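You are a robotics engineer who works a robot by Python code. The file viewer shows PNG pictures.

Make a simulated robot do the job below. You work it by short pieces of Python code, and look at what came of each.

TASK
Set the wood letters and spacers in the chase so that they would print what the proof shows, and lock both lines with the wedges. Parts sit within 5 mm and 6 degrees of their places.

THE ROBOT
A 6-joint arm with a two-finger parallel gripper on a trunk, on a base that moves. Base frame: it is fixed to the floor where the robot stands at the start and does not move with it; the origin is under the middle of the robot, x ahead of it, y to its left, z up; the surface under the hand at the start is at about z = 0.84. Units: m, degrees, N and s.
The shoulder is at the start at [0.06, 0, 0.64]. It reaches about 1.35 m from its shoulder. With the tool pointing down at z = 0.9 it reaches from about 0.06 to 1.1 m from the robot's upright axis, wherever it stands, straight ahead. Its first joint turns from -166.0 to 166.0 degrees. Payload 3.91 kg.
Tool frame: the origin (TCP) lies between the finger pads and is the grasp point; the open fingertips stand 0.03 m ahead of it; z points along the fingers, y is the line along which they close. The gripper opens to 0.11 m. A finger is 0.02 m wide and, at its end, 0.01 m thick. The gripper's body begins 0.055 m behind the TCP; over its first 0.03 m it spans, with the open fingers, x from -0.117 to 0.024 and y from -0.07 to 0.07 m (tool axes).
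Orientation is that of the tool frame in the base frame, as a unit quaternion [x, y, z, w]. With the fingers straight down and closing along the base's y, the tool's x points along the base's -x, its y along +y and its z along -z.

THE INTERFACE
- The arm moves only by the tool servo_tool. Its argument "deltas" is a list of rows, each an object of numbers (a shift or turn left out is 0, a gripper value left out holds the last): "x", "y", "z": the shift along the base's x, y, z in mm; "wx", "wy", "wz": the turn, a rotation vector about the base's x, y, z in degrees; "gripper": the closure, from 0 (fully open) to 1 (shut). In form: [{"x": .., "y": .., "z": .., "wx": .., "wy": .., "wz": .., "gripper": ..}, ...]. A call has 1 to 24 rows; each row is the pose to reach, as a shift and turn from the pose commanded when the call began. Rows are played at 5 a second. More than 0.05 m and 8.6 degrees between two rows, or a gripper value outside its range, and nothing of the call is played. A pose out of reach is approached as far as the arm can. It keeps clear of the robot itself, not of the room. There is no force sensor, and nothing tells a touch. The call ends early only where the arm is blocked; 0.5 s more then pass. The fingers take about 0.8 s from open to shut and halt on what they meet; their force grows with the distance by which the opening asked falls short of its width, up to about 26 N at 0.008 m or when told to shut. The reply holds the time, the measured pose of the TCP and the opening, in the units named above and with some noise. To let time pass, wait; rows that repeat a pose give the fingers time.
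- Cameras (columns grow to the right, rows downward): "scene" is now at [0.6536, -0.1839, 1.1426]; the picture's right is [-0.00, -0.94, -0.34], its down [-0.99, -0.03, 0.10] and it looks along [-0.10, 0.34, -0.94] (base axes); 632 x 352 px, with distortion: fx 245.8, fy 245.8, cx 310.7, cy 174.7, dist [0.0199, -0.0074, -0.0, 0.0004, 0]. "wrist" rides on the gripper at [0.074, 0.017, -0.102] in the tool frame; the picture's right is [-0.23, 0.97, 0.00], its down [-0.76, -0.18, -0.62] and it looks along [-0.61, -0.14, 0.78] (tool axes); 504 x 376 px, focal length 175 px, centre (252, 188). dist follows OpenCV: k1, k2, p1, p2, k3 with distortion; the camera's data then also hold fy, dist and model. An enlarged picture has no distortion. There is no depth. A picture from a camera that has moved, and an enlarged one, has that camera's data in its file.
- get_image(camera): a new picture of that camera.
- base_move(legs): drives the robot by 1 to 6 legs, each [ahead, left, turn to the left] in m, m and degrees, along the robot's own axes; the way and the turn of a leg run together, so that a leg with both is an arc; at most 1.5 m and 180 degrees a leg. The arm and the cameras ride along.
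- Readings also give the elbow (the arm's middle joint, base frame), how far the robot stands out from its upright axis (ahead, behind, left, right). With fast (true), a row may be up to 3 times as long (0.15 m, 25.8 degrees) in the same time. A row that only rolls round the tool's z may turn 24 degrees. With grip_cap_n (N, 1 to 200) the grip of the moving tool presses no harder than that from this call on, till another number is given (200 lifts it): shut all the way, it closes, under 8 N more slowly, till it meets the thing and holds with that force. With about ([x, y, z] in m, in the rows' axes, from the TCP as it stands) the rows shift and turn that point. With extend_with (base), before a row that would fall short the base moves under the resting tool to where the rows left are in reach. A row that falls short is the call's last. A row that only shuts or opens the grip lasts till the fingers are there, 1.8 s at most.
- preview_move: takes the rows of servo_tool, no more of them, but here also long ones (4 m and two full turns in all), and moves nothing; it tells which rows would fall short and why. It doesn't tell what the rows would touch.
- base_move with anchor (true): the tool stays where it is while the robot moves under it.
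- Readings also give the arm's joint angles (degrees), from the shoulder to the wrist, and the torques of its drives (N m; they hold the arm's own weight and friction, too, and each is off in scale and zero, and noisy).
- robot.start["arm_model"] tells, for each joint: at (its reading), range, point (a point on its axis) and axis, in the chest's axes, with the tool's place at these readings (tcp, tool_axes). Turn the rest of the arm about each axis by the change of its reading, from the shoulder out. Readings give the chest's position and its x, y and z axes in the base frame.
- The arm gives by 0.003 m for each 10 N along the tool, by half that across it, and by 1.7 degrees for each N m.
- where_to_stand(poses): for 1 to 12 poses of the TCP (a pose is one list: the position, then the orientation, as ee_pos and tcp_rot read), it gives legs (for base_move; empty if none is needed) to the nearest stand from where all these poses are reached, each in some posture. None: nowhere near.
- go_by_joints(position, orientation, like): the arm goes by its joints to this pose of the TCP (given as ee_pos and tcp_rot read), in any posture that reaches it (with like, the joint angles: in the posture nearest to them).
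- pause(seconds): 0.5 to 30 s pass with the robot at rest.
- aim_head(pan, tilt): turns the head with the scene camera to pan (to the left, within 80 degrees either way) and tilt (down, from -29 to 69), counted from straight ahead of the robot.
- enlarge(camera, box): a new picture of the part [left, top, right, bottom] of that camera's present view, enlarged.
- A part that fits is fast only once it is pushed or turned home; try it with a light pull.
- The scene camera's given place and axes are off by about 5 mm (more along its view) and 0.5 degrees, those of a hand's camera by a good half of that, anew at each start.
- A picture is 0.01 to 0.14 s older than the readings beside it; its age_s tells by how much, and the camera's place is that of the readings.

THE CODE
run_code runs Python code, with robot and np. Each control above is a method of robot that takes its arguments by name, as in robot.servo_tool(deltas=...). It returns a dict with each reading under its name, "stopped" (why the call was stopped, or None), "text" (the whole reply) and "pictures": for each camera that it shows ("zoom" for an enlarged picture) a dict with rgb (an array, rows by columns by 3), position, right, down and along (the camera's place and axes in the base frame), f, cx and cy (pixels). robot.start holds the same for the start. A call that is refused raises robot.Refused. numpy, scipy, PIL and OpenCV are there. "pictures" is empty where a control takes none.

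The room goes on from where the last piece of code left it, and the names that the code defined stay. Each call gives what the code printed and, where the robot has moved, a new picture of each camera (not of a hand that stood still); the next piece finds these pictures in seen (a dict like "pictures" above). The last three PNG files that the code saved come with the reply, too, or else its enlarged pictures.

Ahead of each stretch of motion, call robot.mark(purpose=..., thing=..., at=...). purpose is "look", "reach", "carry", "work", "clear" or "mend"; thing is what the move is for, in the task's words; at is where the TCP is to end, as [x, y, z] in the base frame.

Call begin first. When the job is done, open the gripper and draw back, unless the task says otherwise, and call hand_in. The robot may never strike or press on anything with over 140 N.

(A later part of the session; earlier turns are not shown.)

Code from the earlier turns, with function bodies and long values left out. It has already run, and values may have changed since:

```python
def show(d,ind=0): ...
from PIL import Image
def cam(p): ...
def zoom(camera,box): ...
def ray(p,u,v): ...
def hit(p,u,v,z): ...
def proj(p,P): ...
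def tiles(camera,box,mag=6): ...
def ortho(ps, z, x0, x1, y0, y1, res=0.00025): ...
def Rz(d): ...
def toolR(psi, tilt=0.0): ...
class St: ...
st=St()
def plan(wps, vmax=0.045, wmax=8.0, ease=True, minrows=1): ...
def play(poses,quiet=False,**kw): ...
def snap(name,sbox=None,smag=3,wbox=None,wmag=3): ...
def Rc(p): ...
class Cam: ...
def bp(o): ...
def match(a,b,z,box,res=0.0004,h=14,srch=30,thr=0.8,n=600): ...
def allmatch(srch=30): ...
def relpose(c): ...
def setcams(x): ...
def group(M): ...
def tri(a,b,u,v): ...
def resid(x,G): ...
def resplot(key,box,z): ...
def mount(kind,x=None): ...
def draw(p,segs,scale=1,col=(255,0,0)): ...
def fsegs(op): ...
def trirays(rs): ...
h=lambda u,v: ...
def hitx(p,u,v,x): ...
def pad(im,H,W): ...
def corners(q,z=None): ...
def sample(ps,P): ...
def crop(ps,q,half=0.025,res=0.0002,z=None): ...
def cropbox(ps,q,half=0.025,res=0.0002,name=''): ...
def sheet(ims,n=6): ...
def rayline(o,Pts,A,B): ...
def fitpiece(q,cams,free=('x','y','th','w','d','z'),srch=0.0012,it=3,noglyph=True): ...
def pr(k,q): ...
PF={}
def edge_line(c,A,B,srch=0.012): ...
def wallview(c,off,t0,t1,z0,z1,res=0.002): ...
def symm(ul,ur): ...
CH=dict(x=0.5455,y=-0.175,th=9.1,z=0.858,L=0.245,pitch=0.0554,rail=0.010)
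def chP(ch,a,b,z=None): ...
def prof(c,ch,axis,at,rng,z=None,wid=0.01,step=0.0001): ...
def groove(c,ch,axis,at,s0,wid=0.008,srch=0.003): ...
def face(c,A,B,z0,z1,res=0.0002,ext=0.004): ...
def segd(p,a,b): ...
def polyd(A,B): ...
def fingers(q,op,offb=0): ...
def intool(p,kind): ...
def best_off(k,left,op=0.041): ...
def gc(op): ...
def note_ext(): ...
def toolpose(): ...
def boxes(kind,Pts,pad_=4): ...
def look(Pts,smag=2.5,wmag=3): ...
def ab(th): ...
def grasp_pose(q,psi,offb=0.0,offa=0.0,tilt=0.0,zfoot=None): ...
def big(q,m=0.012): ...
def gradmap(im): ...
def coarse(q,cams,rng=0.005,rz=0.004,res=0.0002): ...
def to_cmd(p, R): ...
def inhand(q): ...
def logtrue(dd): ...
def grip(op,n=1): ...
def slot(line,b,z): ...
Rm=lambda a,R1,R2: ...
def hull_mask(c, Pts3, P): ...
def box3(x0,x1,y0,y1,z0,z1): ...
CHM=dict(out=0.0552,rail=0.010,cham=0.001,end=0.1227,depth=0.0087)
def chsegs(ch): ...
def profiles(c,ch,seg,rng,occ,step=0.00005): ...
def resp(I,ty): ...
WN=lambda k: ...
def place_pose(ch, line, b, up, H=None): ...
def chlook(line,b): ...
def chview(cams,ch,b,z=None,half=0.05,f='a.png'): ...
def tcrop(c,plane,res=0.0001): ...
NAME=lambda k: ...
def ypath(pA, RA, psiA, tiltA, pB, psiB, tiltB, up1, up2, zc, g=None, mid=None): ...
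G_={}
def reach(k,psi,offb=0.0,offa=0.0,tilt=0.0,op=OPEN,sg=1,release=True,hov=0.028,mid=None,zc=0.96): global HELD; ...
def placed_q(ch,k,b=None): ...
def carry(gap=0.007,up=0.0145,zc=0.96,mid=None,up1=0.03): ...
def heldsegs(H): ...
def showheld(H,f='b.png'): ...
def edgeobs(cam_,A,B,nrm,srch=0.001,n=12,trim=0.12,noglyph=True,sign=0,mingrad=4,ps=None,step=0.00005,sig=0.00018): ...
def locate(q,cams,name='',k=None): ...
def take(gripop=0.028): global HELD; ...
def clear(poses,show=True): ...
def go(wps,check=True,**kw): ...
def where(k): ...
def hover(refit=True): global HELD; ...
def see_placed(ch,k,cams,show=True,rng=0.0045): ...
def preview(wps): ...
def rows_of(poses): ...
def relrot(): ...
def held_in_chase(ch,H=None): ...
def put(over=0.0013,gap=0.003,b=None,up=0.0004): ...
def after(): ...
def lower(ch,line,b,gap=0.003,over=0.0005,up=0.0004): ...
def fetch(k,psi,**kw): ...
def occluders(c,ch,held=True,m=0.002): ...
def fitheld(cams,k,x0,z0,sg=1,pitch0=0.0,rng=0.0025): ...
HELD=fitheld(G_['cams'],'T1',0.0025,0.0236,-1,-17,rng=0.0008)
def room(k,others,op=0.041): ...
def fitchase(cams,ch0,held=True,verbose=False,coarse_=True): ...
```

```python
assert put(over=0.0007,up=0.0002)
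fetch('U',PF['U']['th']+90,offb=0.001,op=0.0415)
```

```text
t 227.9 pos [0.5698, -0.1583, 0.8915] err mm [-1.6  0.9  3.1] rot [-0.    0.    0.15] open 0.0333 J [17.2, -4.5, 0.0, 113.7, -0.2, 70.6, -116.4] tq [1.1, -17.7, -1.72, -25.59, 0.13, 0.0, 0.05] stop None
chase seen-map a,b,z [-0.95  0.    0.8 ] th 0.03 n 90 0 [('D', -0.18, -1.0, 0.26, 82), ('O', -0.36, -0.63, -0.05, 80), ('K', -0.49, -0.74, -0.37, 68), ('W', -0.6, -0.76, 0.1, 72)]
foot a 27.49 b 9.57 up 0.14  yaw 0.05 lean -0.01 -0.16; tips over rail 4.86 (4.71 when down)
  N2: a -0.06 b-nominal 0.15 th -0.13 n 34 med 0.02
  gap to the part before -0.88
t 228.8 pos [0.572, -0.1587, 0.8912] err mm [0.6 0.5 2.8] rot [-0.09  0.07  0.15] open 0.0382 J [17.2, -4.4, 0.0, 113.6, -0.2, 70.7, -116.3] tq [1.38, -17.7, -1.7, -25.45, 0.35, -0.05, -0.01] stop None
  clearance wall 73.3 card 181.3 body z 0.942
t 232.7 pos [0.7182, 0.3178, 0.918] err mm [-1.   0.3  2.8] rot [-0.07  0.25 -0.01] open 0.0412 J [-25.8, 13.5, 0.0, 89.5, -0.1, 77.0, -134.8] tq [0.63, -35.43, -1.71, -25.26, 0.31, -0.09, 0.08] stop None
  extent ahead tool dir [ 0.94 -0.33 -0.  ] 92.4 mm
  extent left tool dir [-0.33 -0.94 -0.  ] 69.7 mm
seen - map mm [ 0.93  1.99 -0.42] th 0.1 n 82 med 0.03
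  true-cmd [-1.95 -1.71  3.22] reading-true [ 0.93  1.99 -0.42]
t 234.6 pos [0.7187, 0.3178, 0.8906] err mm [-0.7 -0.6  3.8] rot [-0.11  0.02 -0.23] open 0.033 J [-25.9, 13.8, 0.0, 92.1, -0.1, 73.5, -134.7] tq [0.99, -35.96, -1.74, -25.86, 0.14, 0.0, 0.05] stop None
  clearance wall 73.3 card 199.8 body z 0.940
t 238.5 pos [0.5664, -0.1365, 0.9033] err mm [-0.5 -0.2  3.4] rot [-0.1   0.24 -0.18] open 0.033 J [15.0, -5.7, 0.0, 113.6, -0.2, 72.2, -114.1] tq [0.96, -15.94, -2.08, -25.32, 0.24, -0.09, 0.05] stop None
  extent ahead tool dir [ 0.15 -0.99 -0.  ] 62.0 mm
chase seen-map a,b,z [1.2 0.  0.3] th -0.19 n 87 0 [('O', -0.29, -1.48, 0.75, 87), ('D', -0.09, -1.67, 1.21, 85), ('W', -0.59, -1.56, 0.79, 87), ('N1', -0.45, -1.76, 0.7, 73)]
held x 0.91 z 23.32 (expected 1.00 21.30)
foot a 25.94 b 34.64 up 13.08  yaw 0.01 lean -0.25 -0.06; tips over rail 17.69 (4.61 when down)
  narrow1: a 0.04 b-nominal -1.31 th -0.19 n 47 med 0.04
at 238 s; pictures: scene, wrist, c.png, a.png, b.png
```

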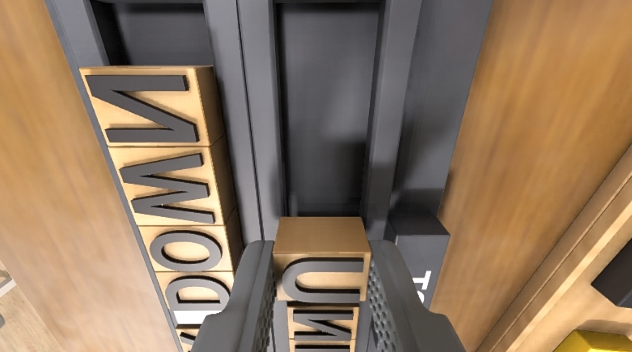

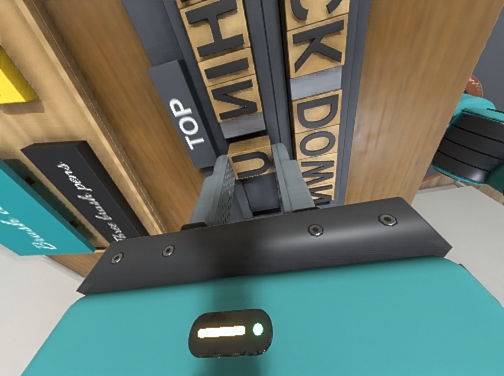

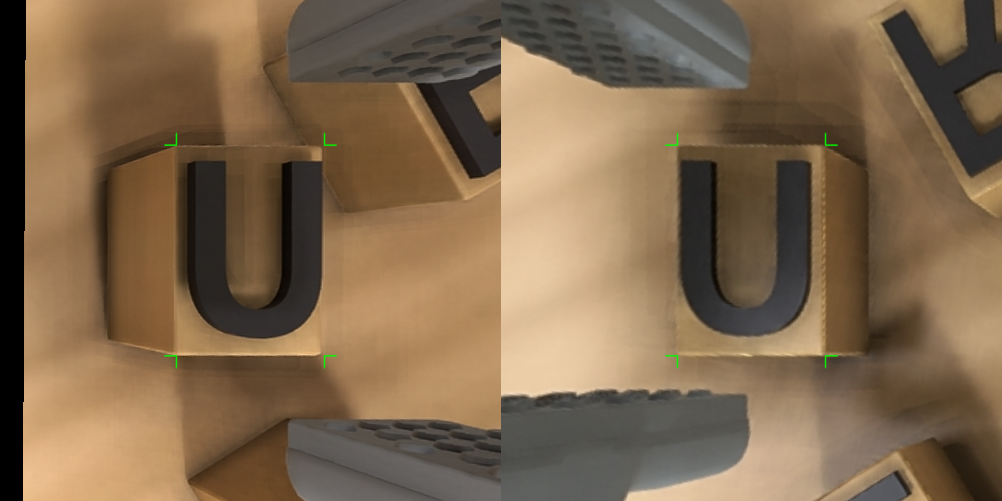

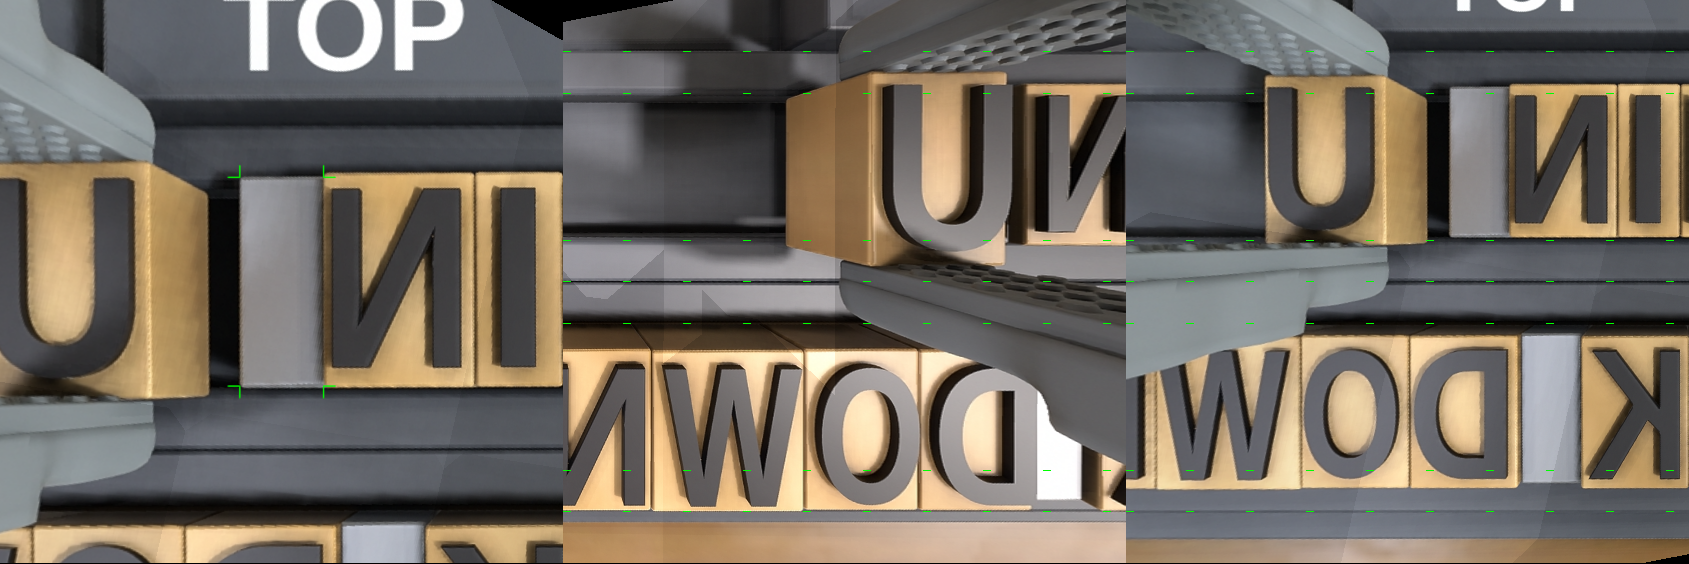

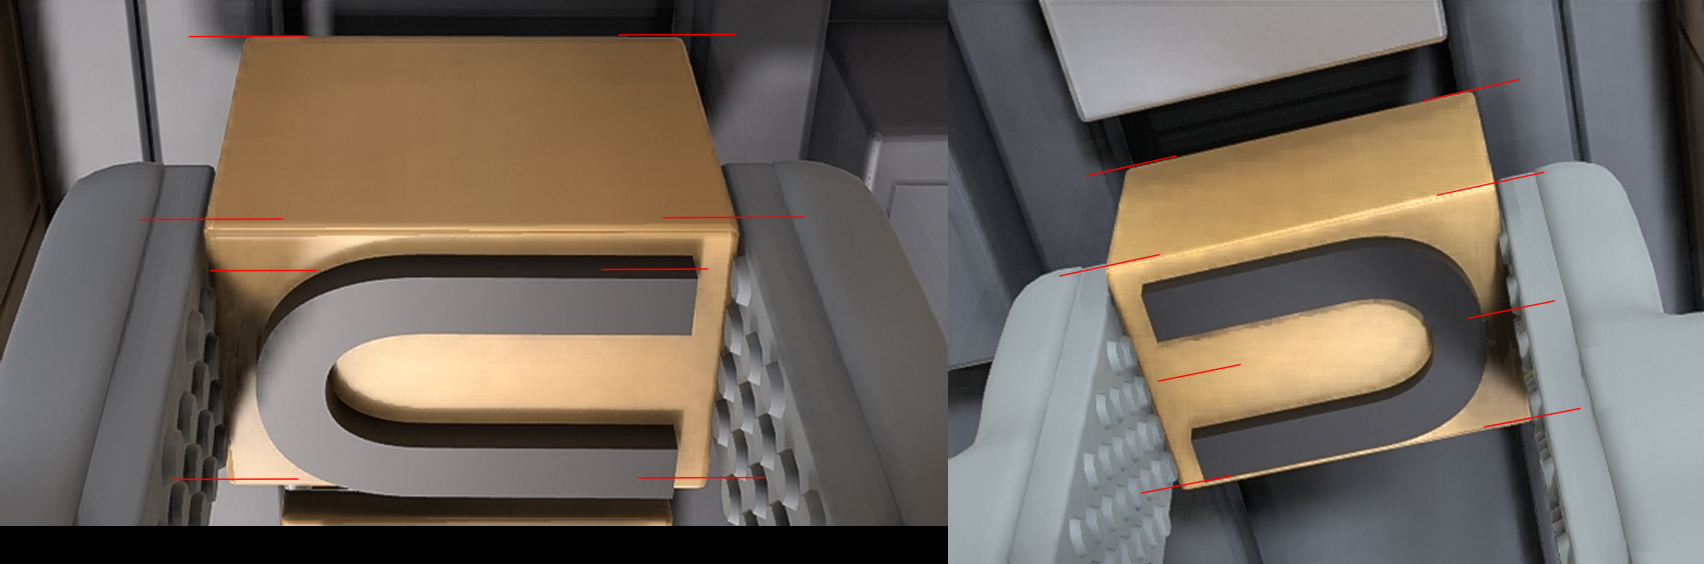

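```python
assert put(over=0.001,up=0.0002)
psi=PF['P']['th']+90
for al in(10,13,16):
    pg,Rg=grasp_pose(PF['P'],psi,0.0,0,al); clear([(pg,Rg,gc(0.041))])
for ob in(0,0.001,0.002,0.003): print(ob,[[round(polyd(f,corners(PF[o]))*1e3,1) for f in fingers(PF['P'],0.0415,ob)] for o in('wide2','wedge1')])
psw=PF['wedge1']['th']-90
for al,s_,ob in[(0,0.025,0),(8,0.02,-0.002),(10,0.025,0),(12,0.015,0)]:
    pg,Rg=grasp_pose(PF['wedge1'],psw,ob,-s_,al); print(al,s_,end=''); clear([(pg,Rg,gc(0.041+2*s_))])
```

```text
t 239.8 pos [0.5672, -0.1423, 0.8898] err mm [-2.3  1.4  2.8] rot [-0.1   0.24 -0.01] open 0.033 J [15.7, -5.1, 0.0, 114.4, 0.1, 70.4, -114.8] tq [1.31, -15.86, -1.89, -24.03, -0.17, -0.06, -0.02] stop None
chase seen-map a,b,z [-1.25  0.01 -0.12] th 0.22 n 96 0 [('O', -0.32, -1.27, 0.16, 82), ('D', -0.18, -1.37, 0.51, 71), ('W', -0.54, -1.28, 0.29, 84)]
foot a 27.37 b 28.73 up -0.30  yaw -0.05 lean 0.00 0.00; tips over rail 4.33 (4.62 when down)
  narrow1: a -0.11 b-nominal -0.01 th -0.48 n 43 med 0.11
  gap to the part before -0.56
  clearance wall 4.5 card 485.5 body z 0.910
  clearance wall 9.7 card 486.1 body z 0.904
  clearance wall 15.0 card 486.6 body z 0.897
0 [[47.7, 6.4], [51.0, 5.5]]
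0.001 [[47.5, 5.4], [51.3, 6.5]]
0.002 [[47.4, 4.4], [51.5, 7.5]]
0.003 [[47.3, 3.4], [51.8, 8.5]]
0 0.025  clearance wall 3.8 card 408.6 body z 0.930
8 0.02  clearance wall 8.5 card 390.4 body z 0.914
10 0.025  clearance wall 14.2 card 390.5 body z 0.910
12 0.015  clearance wall 7.6 card 383.1 body z 0.906
at 240 s; pictures: scene, wrist, b.png
```

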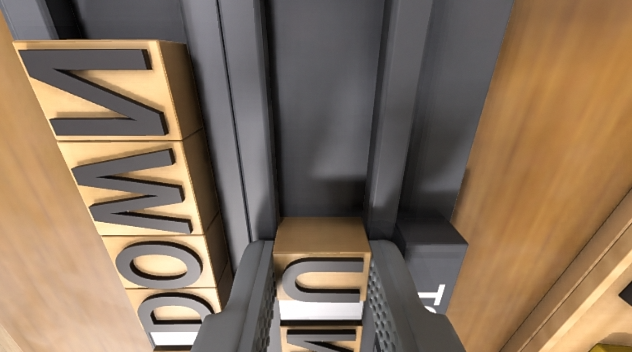

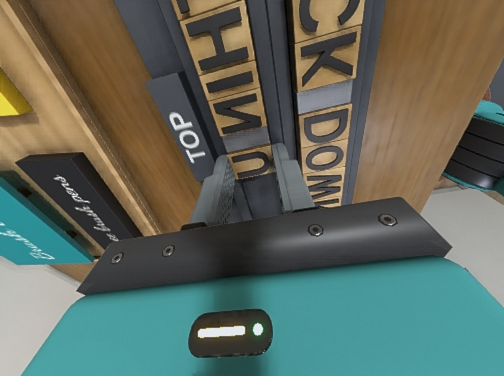

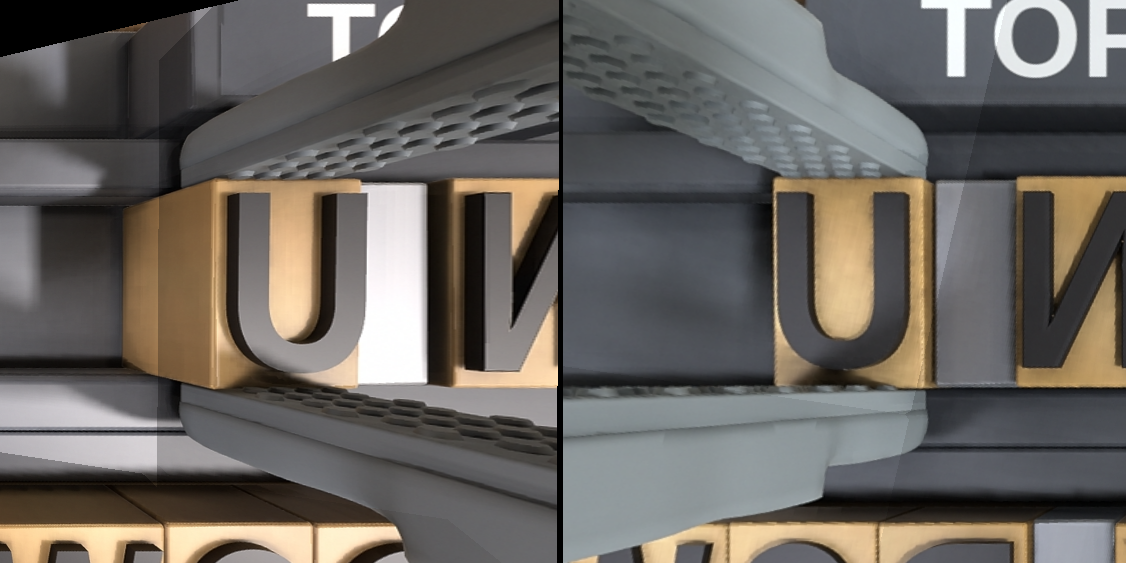

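```python
reach('P',psi,offb=0.0,tilt=13,op=0.0415); room('P',['wide2','wedge1'])
```

```text
t 240.7 pos [0.5685, -0.1431, 0.89] err mm [-1.   0.6  3. ] rot [-0.1   0.24 -0.01] open 0.0384 J [15.8, -5.0, 0.0, 114.4, 0.0, 70.5, -114.8] tq [1.43, -16.89, -1.98, -25.36, 0.38, -0.11, 0.01] stop None
  clearance wall 7.8 card 193.1 body z 0.929
t 244.6 pos [0.8278, 0.2477, 0.9183] err mm [-0.4 -0.3  2.1] rot [-0.06  0.03 -0.19] open 0.0413 J [-20.6, 18.3, 0.0, 83.4, -11.3, 70.9, -122.0] tq [1.18, -40.38, -1.58, -26.35, 0.0, -0.14, -0.01] stop None
  extent ahead tool dir [ 0.8  -0.57  0.18] 54.0 mm
  extent left tool dir [-0.55 -0.82 -0.13] 102.9 mm
seen - map mm [ 1.01  0.53 -0.7 ] th 0.17 n 85 med 0.07
  true-cmd [-1.38 -0.78  2.77] reading-true [ 1.01  0.53 -0.7 ]
seen - map mm [ 1.11  0.78 -0.86] th -0.16 n 60 med 0.03
  room to wide2 [47.1, 6.5]
seen - map mm [ 1.56  0.15 -1.61] th -0.16 n 88 med 0.08
  room to wedge1 [51.0, 6.1]
at 245 s; pictures: scene, wrist, a.png
```

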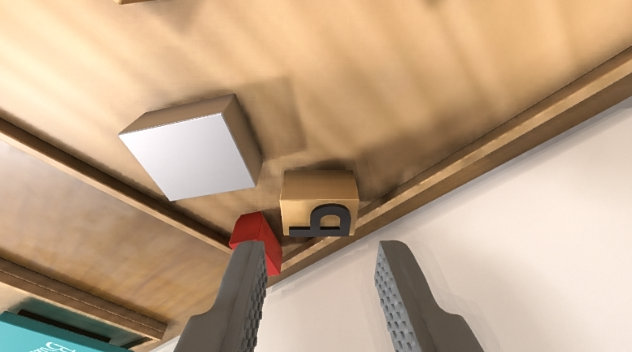

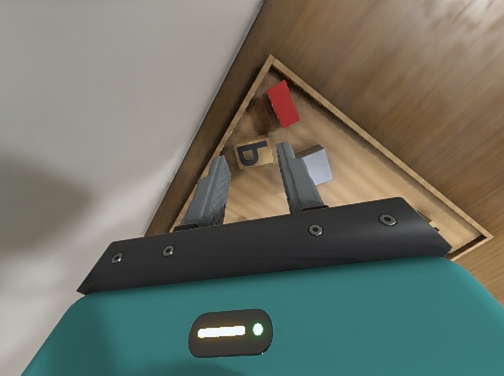

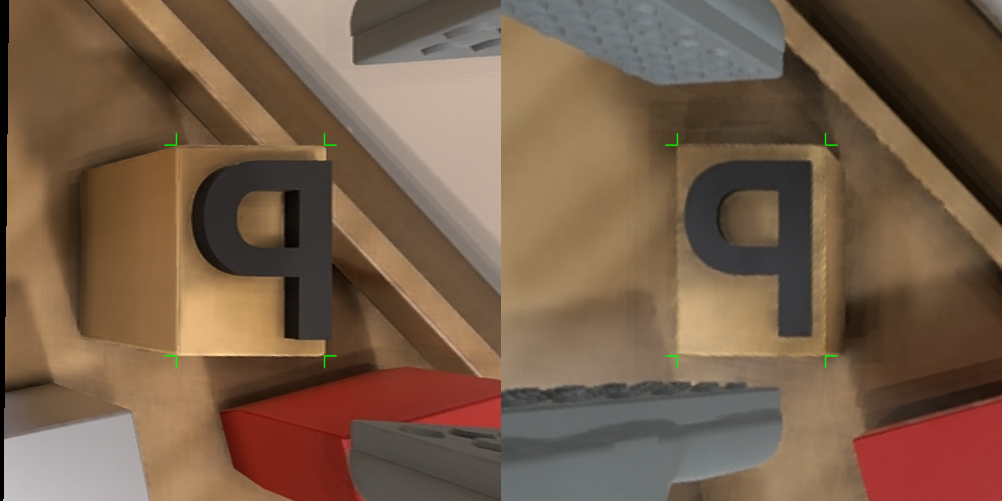

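```python
take(); carry(); showheld(HELD)
```

```text
t 246.3 pos [0.8275, 0.2487, 0.8907] err mm [-0.2  0.8  2.4] rot [-0.17  0.11 -0.04] open 0.0333 J [-20.6, 18.6, 0.0, 85.9, -11.5, 68.2, -121.9] tq [1.24, -39.99, -2.17, -26.13, -0.27, -0.25, -0.02] stop None
  clearance wall 8.0 card 238.7 body z 0.914
t 250.3 pos [0.5612, -0.1064, 0.9027] err mm [-1.   0.5  1.8] rot [-0.12 -0.03  0.05] open 0.0333 J [6.9, -8.3, 0.0, 116.5, -13.6, 68.4, -101.4] tq [0.83, -13.61, -1.84, -26.0, -0.29, -0.09, 0.05] stop None
  extent ahead tool dir [ 0.15 -0.99  0.04] 59.2 mm
chase seen-map a,b,z [ 1.33 -1.3  -0.73] th -0.04 n 102 8 [('W', -0.48, -0.8, 1.17, 77), ('O', -0.21, -0.17, 0.91, 71), ('D', -0.24, -0.16, 0.89, 65)]
held x 2.14 z 24.39 (expected 1.55 23.28)
foot a 25.71 b 59.71 up 13.56  yaw 0.09 lean 0.01 -0.12; tips over rail 16.64 (3.08 when down)
  U: a -0.12 b-nominal 0.39 th -0.03 n 51 med 0.05
at 250 s; pictures: scene, wrist, a.png, b.png
```

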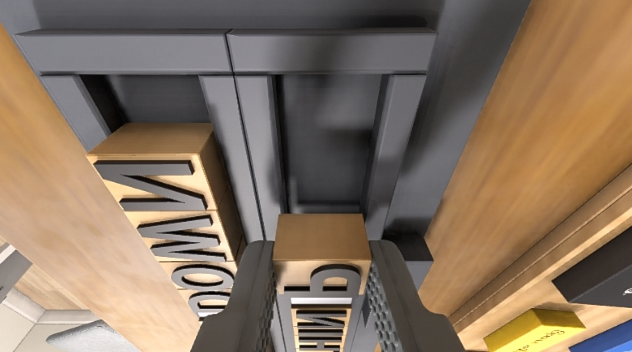

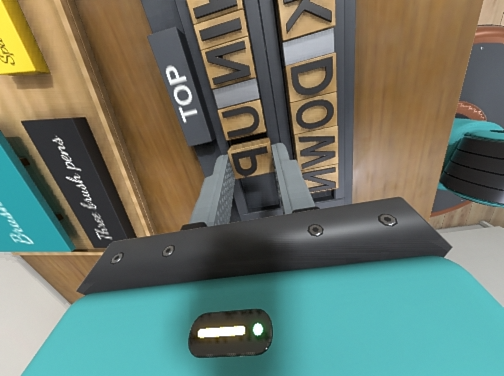

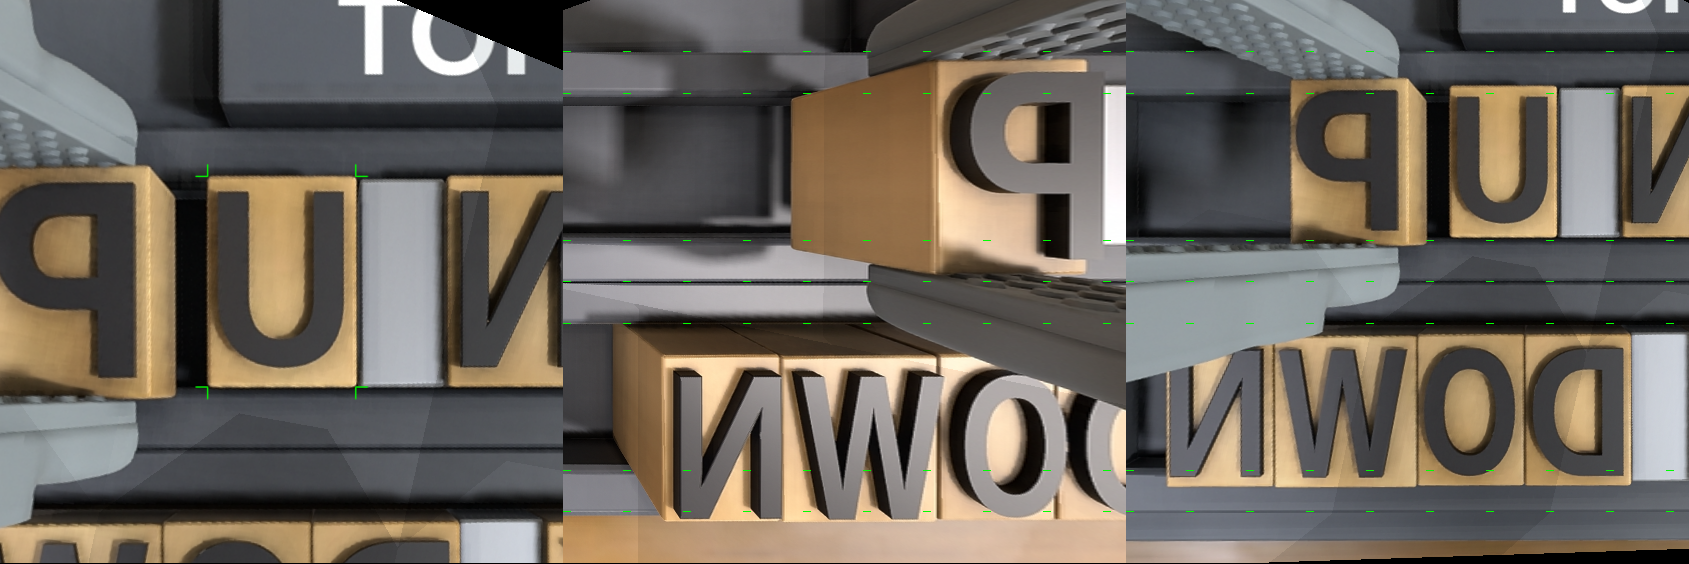

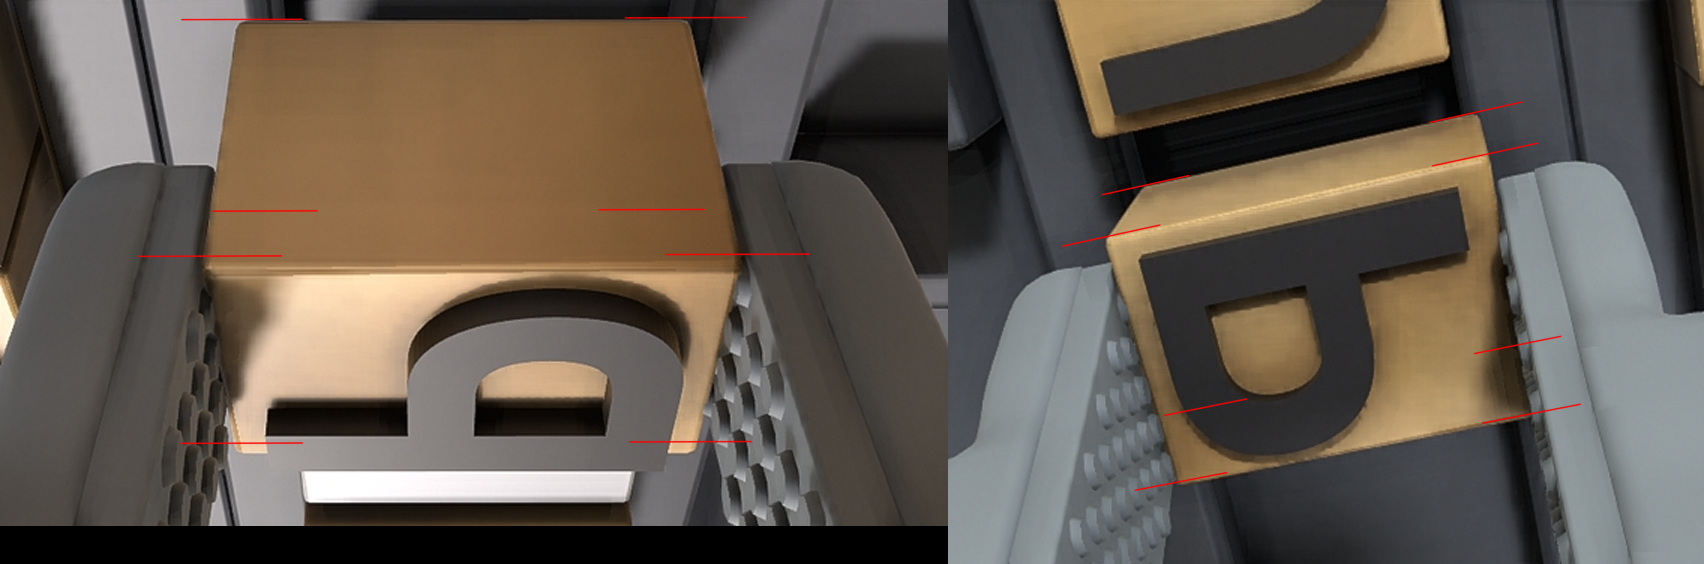

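```python
assert put(over=0.001,up=0.0002)
OFFC=np.array([-0.0012,0.0012,0.002])
fetch('wide2',PF['wide2']['th']+90,offb=0.0,op=0.0415)
```

```text
t 251.6 pos [0.5645, -0.1136, 0.8902] err mm [-0.7  0.1  2.6] rot [-0.15 -0.13  0.15] open 0.0333 J [7.7, -7.5, 0.0, 117.4, -13.6, 66.7, -101.8] tq [1.77, -14.36, -1.78, -25.76, -0.39, -0.25, 0.01] stop None
chase seen-map a,b,z [ 0.46 -0.34  1.6 ] th 0.09 n 80 8 [('W', -0.48, -0.89, 0.58, 84), ('O', -0.23, -0.27, 0.3, 72), ('D', -0.28, -0.28, 0.27, 65)]
foot a 27.52 b 52.44 up -0.55  yaw 0.01 lean 0.10 -0.05; tips over rail 2.55 (3.10 when down)
  U: a -0.08 b-nominal -0.80 th -0.00 n 50 med 0.04
  gap to the part before -0.06
t 252.2 pos [0.5645, -0.1141, 0.8901] err mm [-0.7 -0.4  2.5] rot [-0.08 -0.04  0.14] open 0.0379 J [7.8, -7.5, 0.0, 117.4, -13.6, 66.8, -101.8] tq [0.88, -14.47, -2.02, -25.27, -0.3, -0.06, 0.07] stop None
  clearance wall 14.6 card 232.8 body z 0.914
t 255.9 pos [0.7828, 0.2217, 0.9176] err mm [1.2 1.4 2.2] rot [-0.16  0.03  0.28] open 0.0413 J [-17.1, 15.8, 0.0, 86.4, -0.1, 77.7, -50.7] tq [1.3, -38.05, -2.02, -25.98, 0.23, -0.22, -0.02] stop None
  extent ahead tool dir [-0.38 -0.93 -0.  ] 74.0 mm
  extent left tool dir [-0.93  0.38 -0.  ] 116.9 mm
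seen - map mm [ 2.85  1.21 -1.49] th 0.12 n 89 med 0.06
  true-cmd [-1.66  0.17  3.69] reading-true [ 2.85  1.21 -1.49]
t 257.7 pos [0.7811, 0.2201, 0.8896] err mm [-0.4  0.7  3.1] rot [0.03 0.16 0.02] open 0.0334 J [-16.9, 16.1, 0.0, 89.0, 0.2, 74.6, -50.5] tq [0.27, -37.69, -1.8, -24.31, 0.26, -0.17, 0.07] stop None
  clearance wall 14.7 card 247.7 body z 0.940
t 261.2 pos [0.5578, -0.0822, 0.9043] err mm [-1.  -0.6  3.9] rot [-0.01  0.16  0.14] open 0.0334 J [9.4, -7.6, 0.0, 115.4, 0.0, 72.2, -108.5] tq [0.91, -14.92, -1.95, -25.5, 0.38, -0.1, 0.01] stop None
  extent ahead tool dir [ 0.16 -0.99 -0.  ] 61.5 mm
chase seen-map a,b,z [1.78 0.3  1.69] th -0.01 n 54 18 [('N1', -0.16, -2.35, 1.5, 71), ('W', -0.42, -1.91, 1.22, 80), ('O', -0.2, -1.25, 0.98, 66)]
held x -0.46 z 24.08 (expected 0.00 23.30)
foot a 25.63 b 90.66 up 13.94  yaw 0.15 lean -0.16 0.01; tips over rail 17.31 (3.37 when down)
  P: a -0.02 b-nominal -1.61 th 0.09 n 51 med 0.02
at 261 s; pictures: scene, wrist, c.png, a.png, b.png
```

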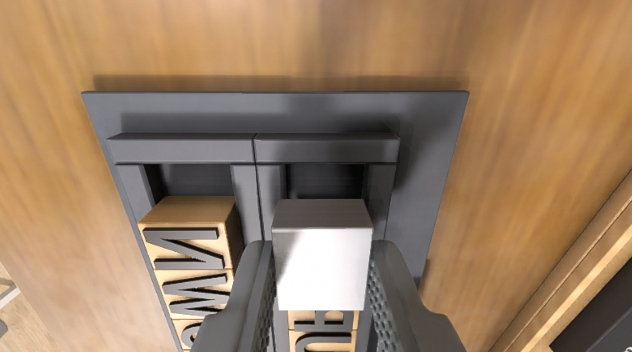

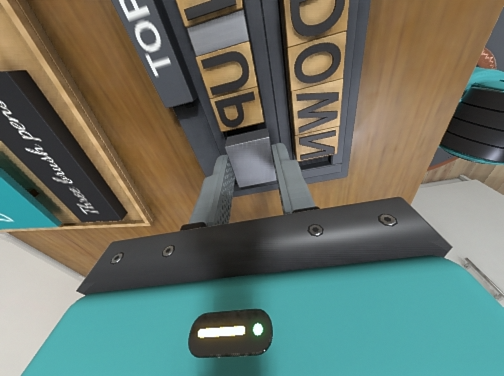

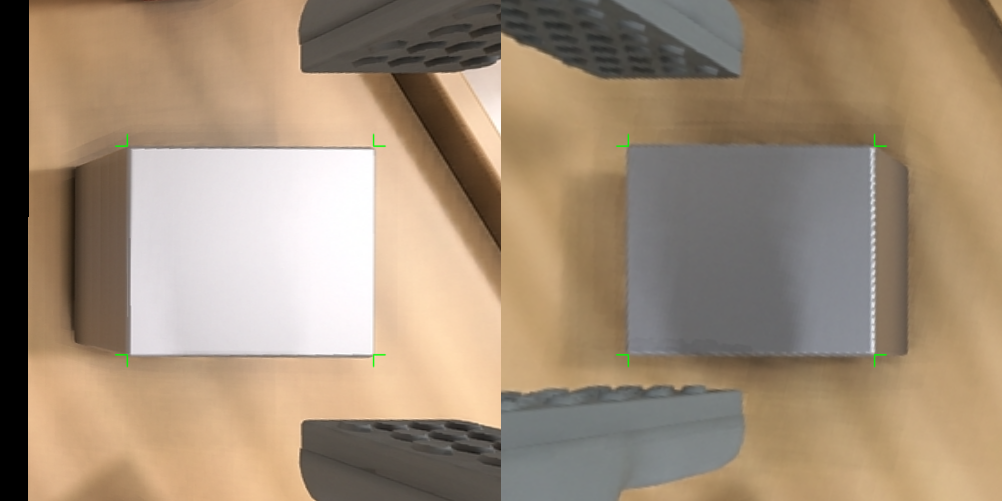

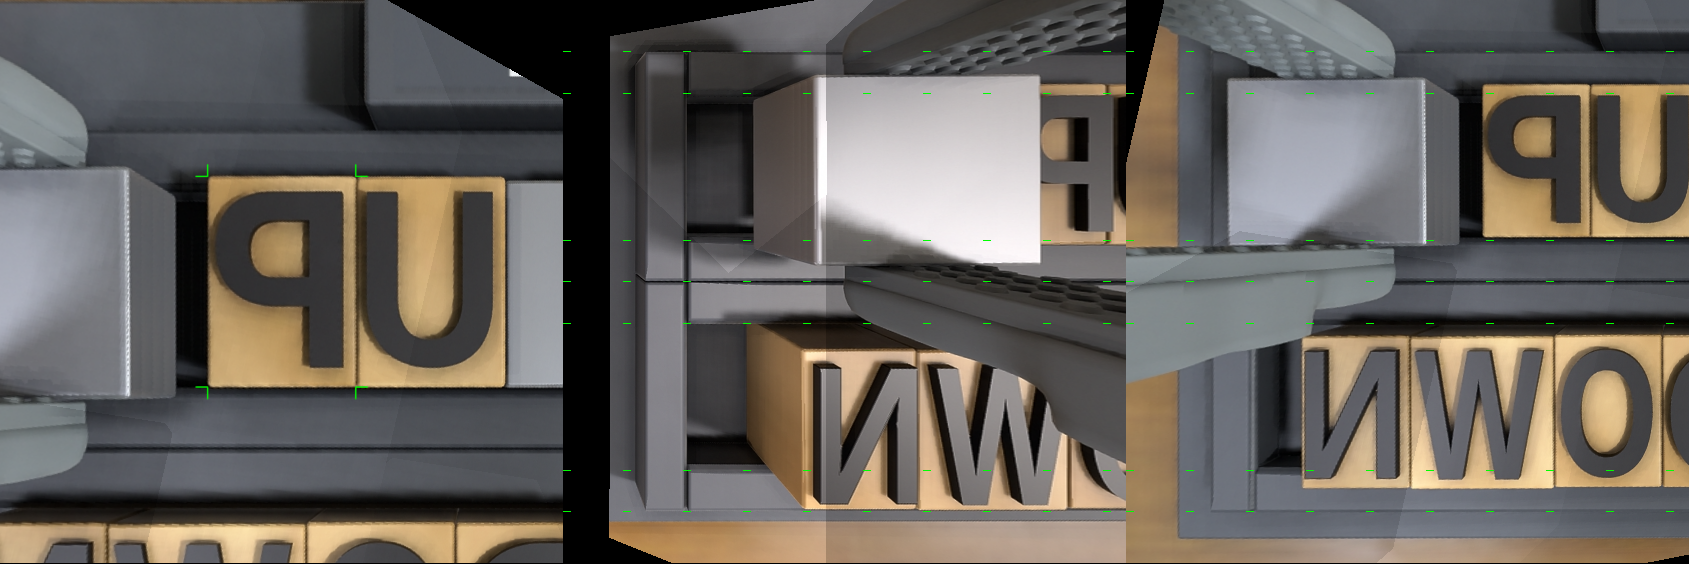

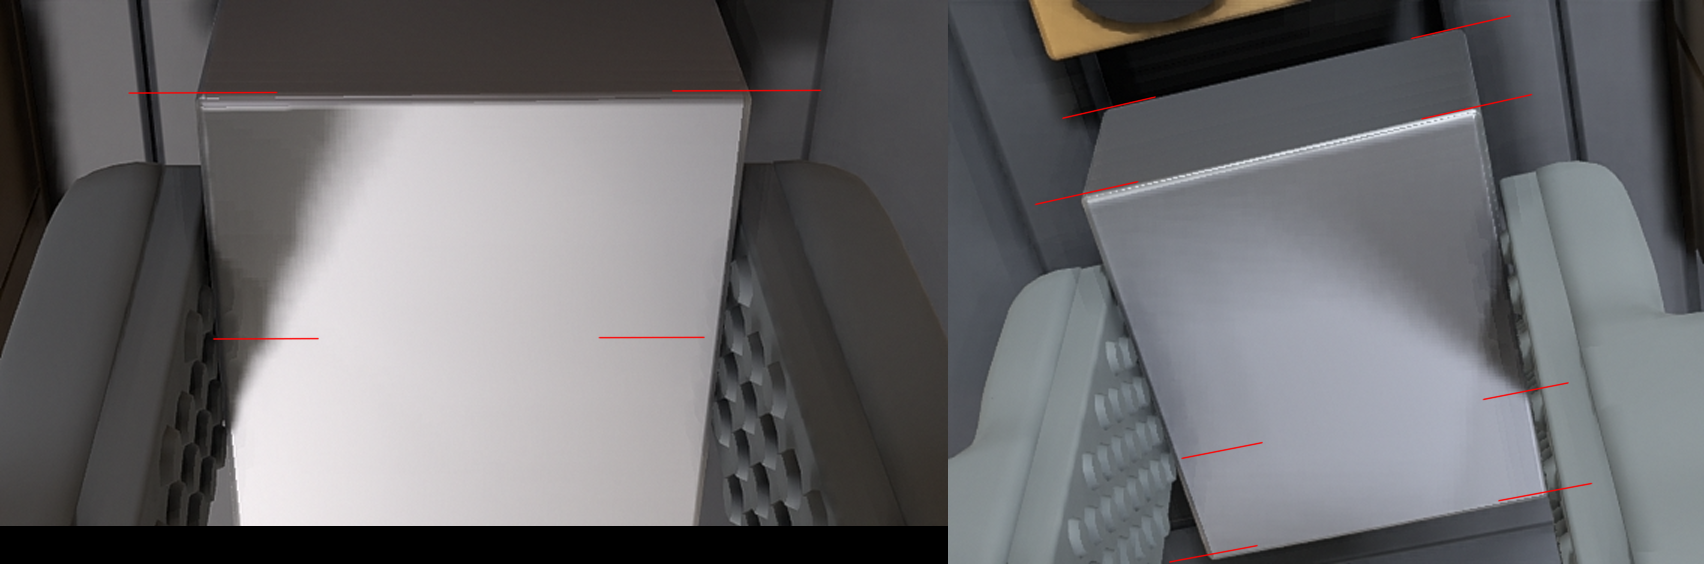

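```python
print(put(over=0.001,up=0.0002)); print(st.last['robot x, y, heading'],st.last['chest position'])
ch=G_['ch2']; cams=look([chP(CH,a,b) for a in(-.06,.06) for b in(.06,.14)],4,5)
P=chP(ch,0,0.105); ims=[]
for z in(ch['z'],ch['z']-CHM['depth']):
    ims.append(crop(cams[0].cur(),dict(x=P[0],y=P[1],th=ch['th'],z=z),0.06,0.00015))
Image.fromarray(np.hstack(ims)).save('a.png')
```

```text
t 262.7 pos [0.5605, -0.0886, 0.8889] err mm [-1.4  0.6  2.2] rot [-0.03  0.32  0.3 ] open 0.0334 J [10.0, -6.9, 0.0, 116.2, 0.0, 70.7, -109.2] tq [0.78, -15.06, -1.72, -25.91, 0.19, -0.23, 0.04] stop None
chase seen-map a,b,z [-0.49 -0.44 -1.03] th 0.01 n 53 24 [('N1', -0.25, -1.97, 1.12, 64), ('W', -0.52, -1.51, 0.87, 80)]
foot a 27.78 b 84.36 up -0.43  yaw 0.15 lean -0.16 0.01; tips over rail 2.94 (3.37 when down)
  P: a -0.02 b-nominal -1.29 th 0.05 n 48 med 0.05
  gap to the part before 0.35
True
[0.0022, -0.0008, 0.1] [0.0618, 0.0002, 0.6393]
at 263 s; pictures: scene, wrist, b.png, a.png
```

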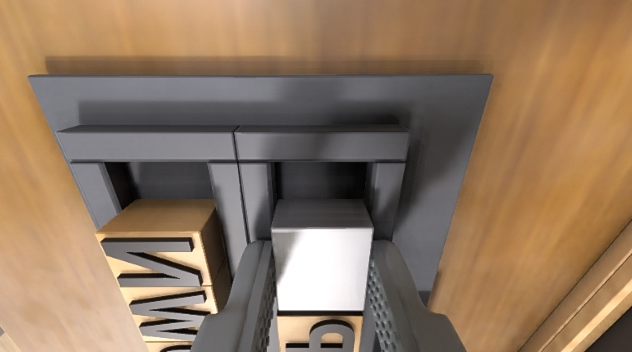

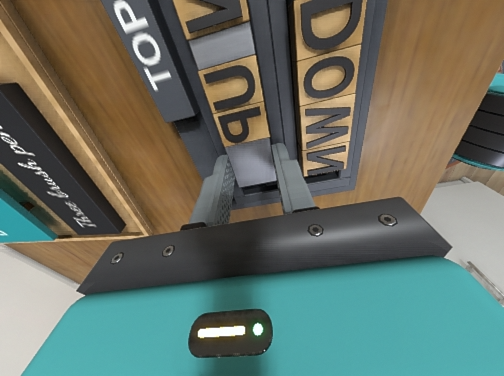

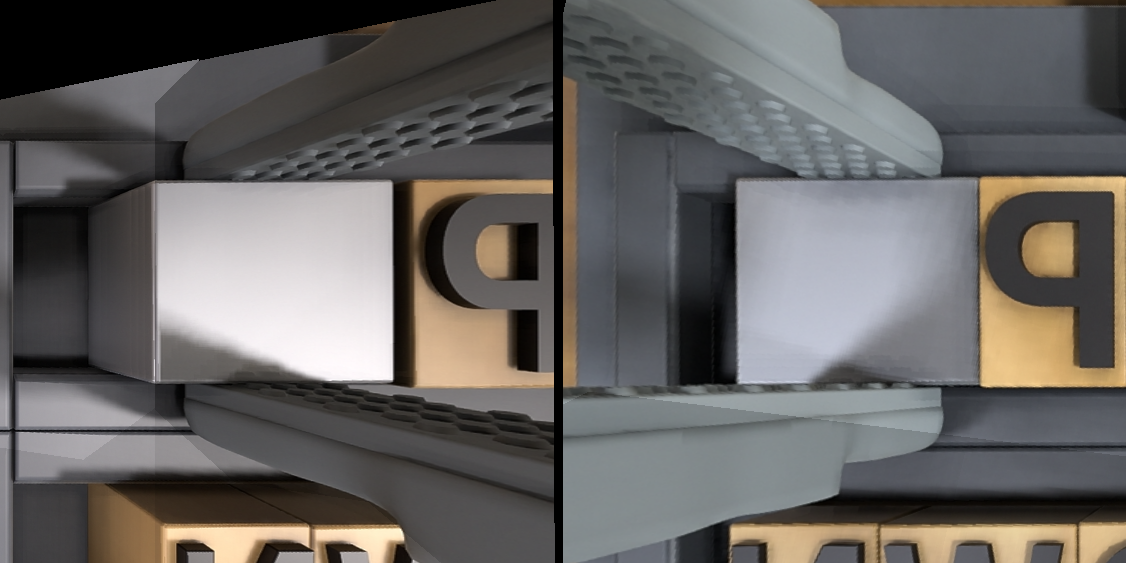

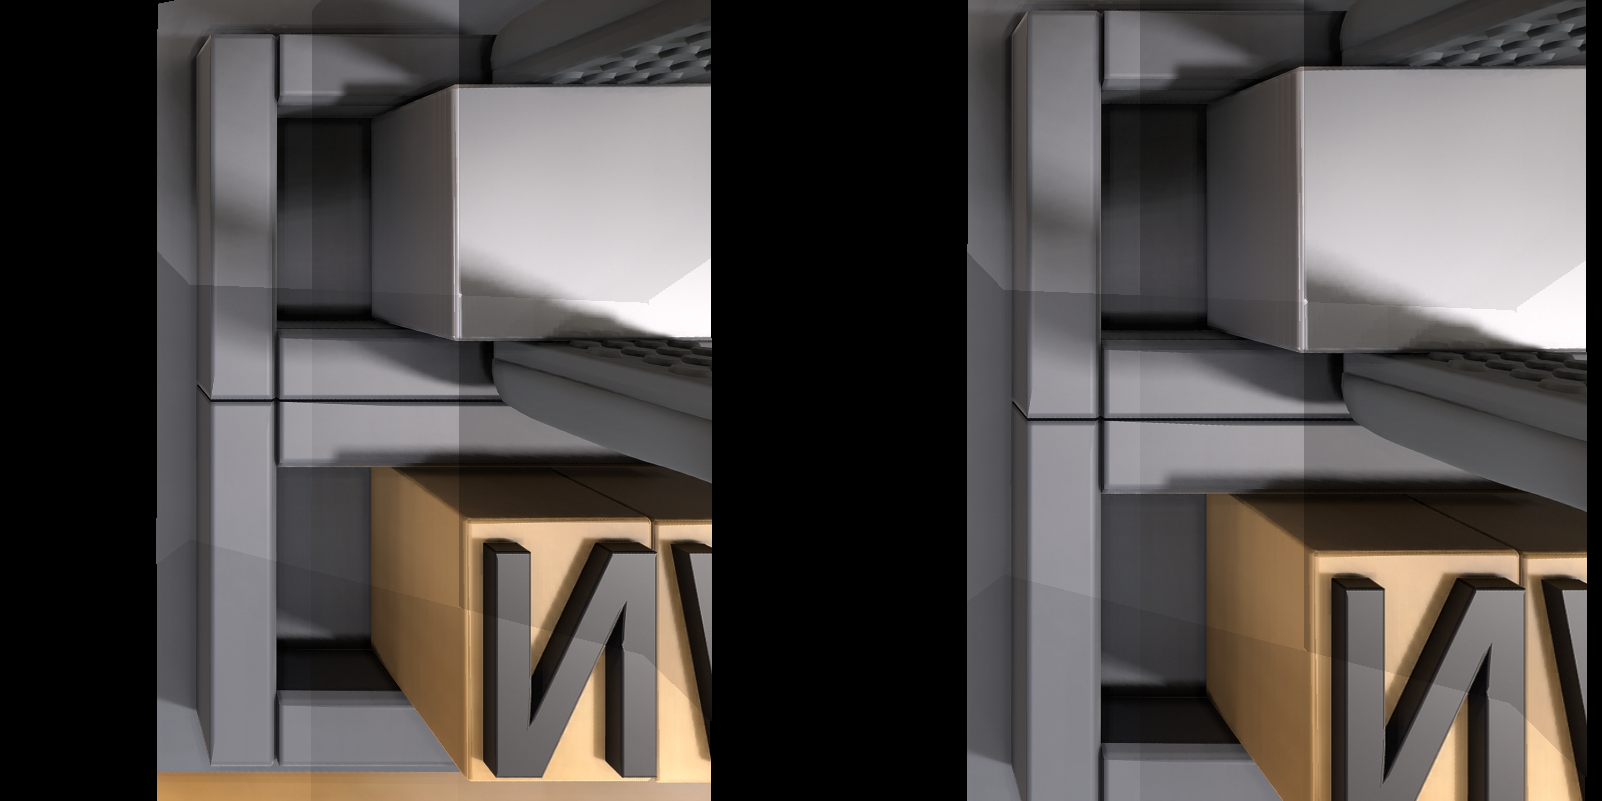

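```python
OPEN=0.041
for k in('wedge1','wedge2'): PF[k]['z']=0.8682
reach('wedge2',PF['wedge2']['th']+90,offb=0.003,op=0.041)
qf=G_['qf']; cams=look(big(qf)+[0,0,-0.008],4,6); qq=fitpiece(qf,cams,srch=0.0007,noglyph=False); pr('free',qq)
a=zoom('scene',[260,175,400,253]); b=zoom('wrist',[215,115,299,178])
Image.fromarray(np.hstack([pad(a['rgb'],376,632),b['rgb']])).resize((1704,564),Image.LANCZOS).save('b.png')
```

```text
t 263.2 pos [0.5604, -0.089, 0.8889] err mm [-1.5  0.2  2.2] rot [ 0.09 -0.07  0.14] open 0.0414 J [10.1, -7.0, 0.0, 116.3, 0.2, 70.4, -109.3] tq [1.17, -14.97, -1.64, -24.87, 0.3, -0.11, 0.01] stop None
  clearance wall 213.1 card 240.7 body z 0.940
t 267.1 pos [0.5777, 0.3886, 0.9178] err mm [-0.7 -0.2  3.1] rot [ 0.16  0.3  -0.28] open 0.0414 J [-36.9, 5.7, 0.0, 99.7, 0.2, 74.6, -86.3] tq [1.51, -28.39, -1.91, -25.55, 0.39, -0.21, -0.02] stop None
  extent ahead tool dir [ 0.55 -0.84 -0.01] 67.8 mm
  extent left tool dir [-0.84 -0.55  0.  ] 113.6 mm
seen - map mm [0.05 1.52 0.19] th 0.16 n 100 med 0.08
  true-cmd [-0.77 -1.76  2.91] reading-true [0.05 1.52 0.19]
free     x 0.5783 y 0.3870 th   33.69 w 15.33 d 33.57 z 0.8685 n 102 med 0.03
at 267 s; pictures: scene, wrist, a.png, b.png
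```

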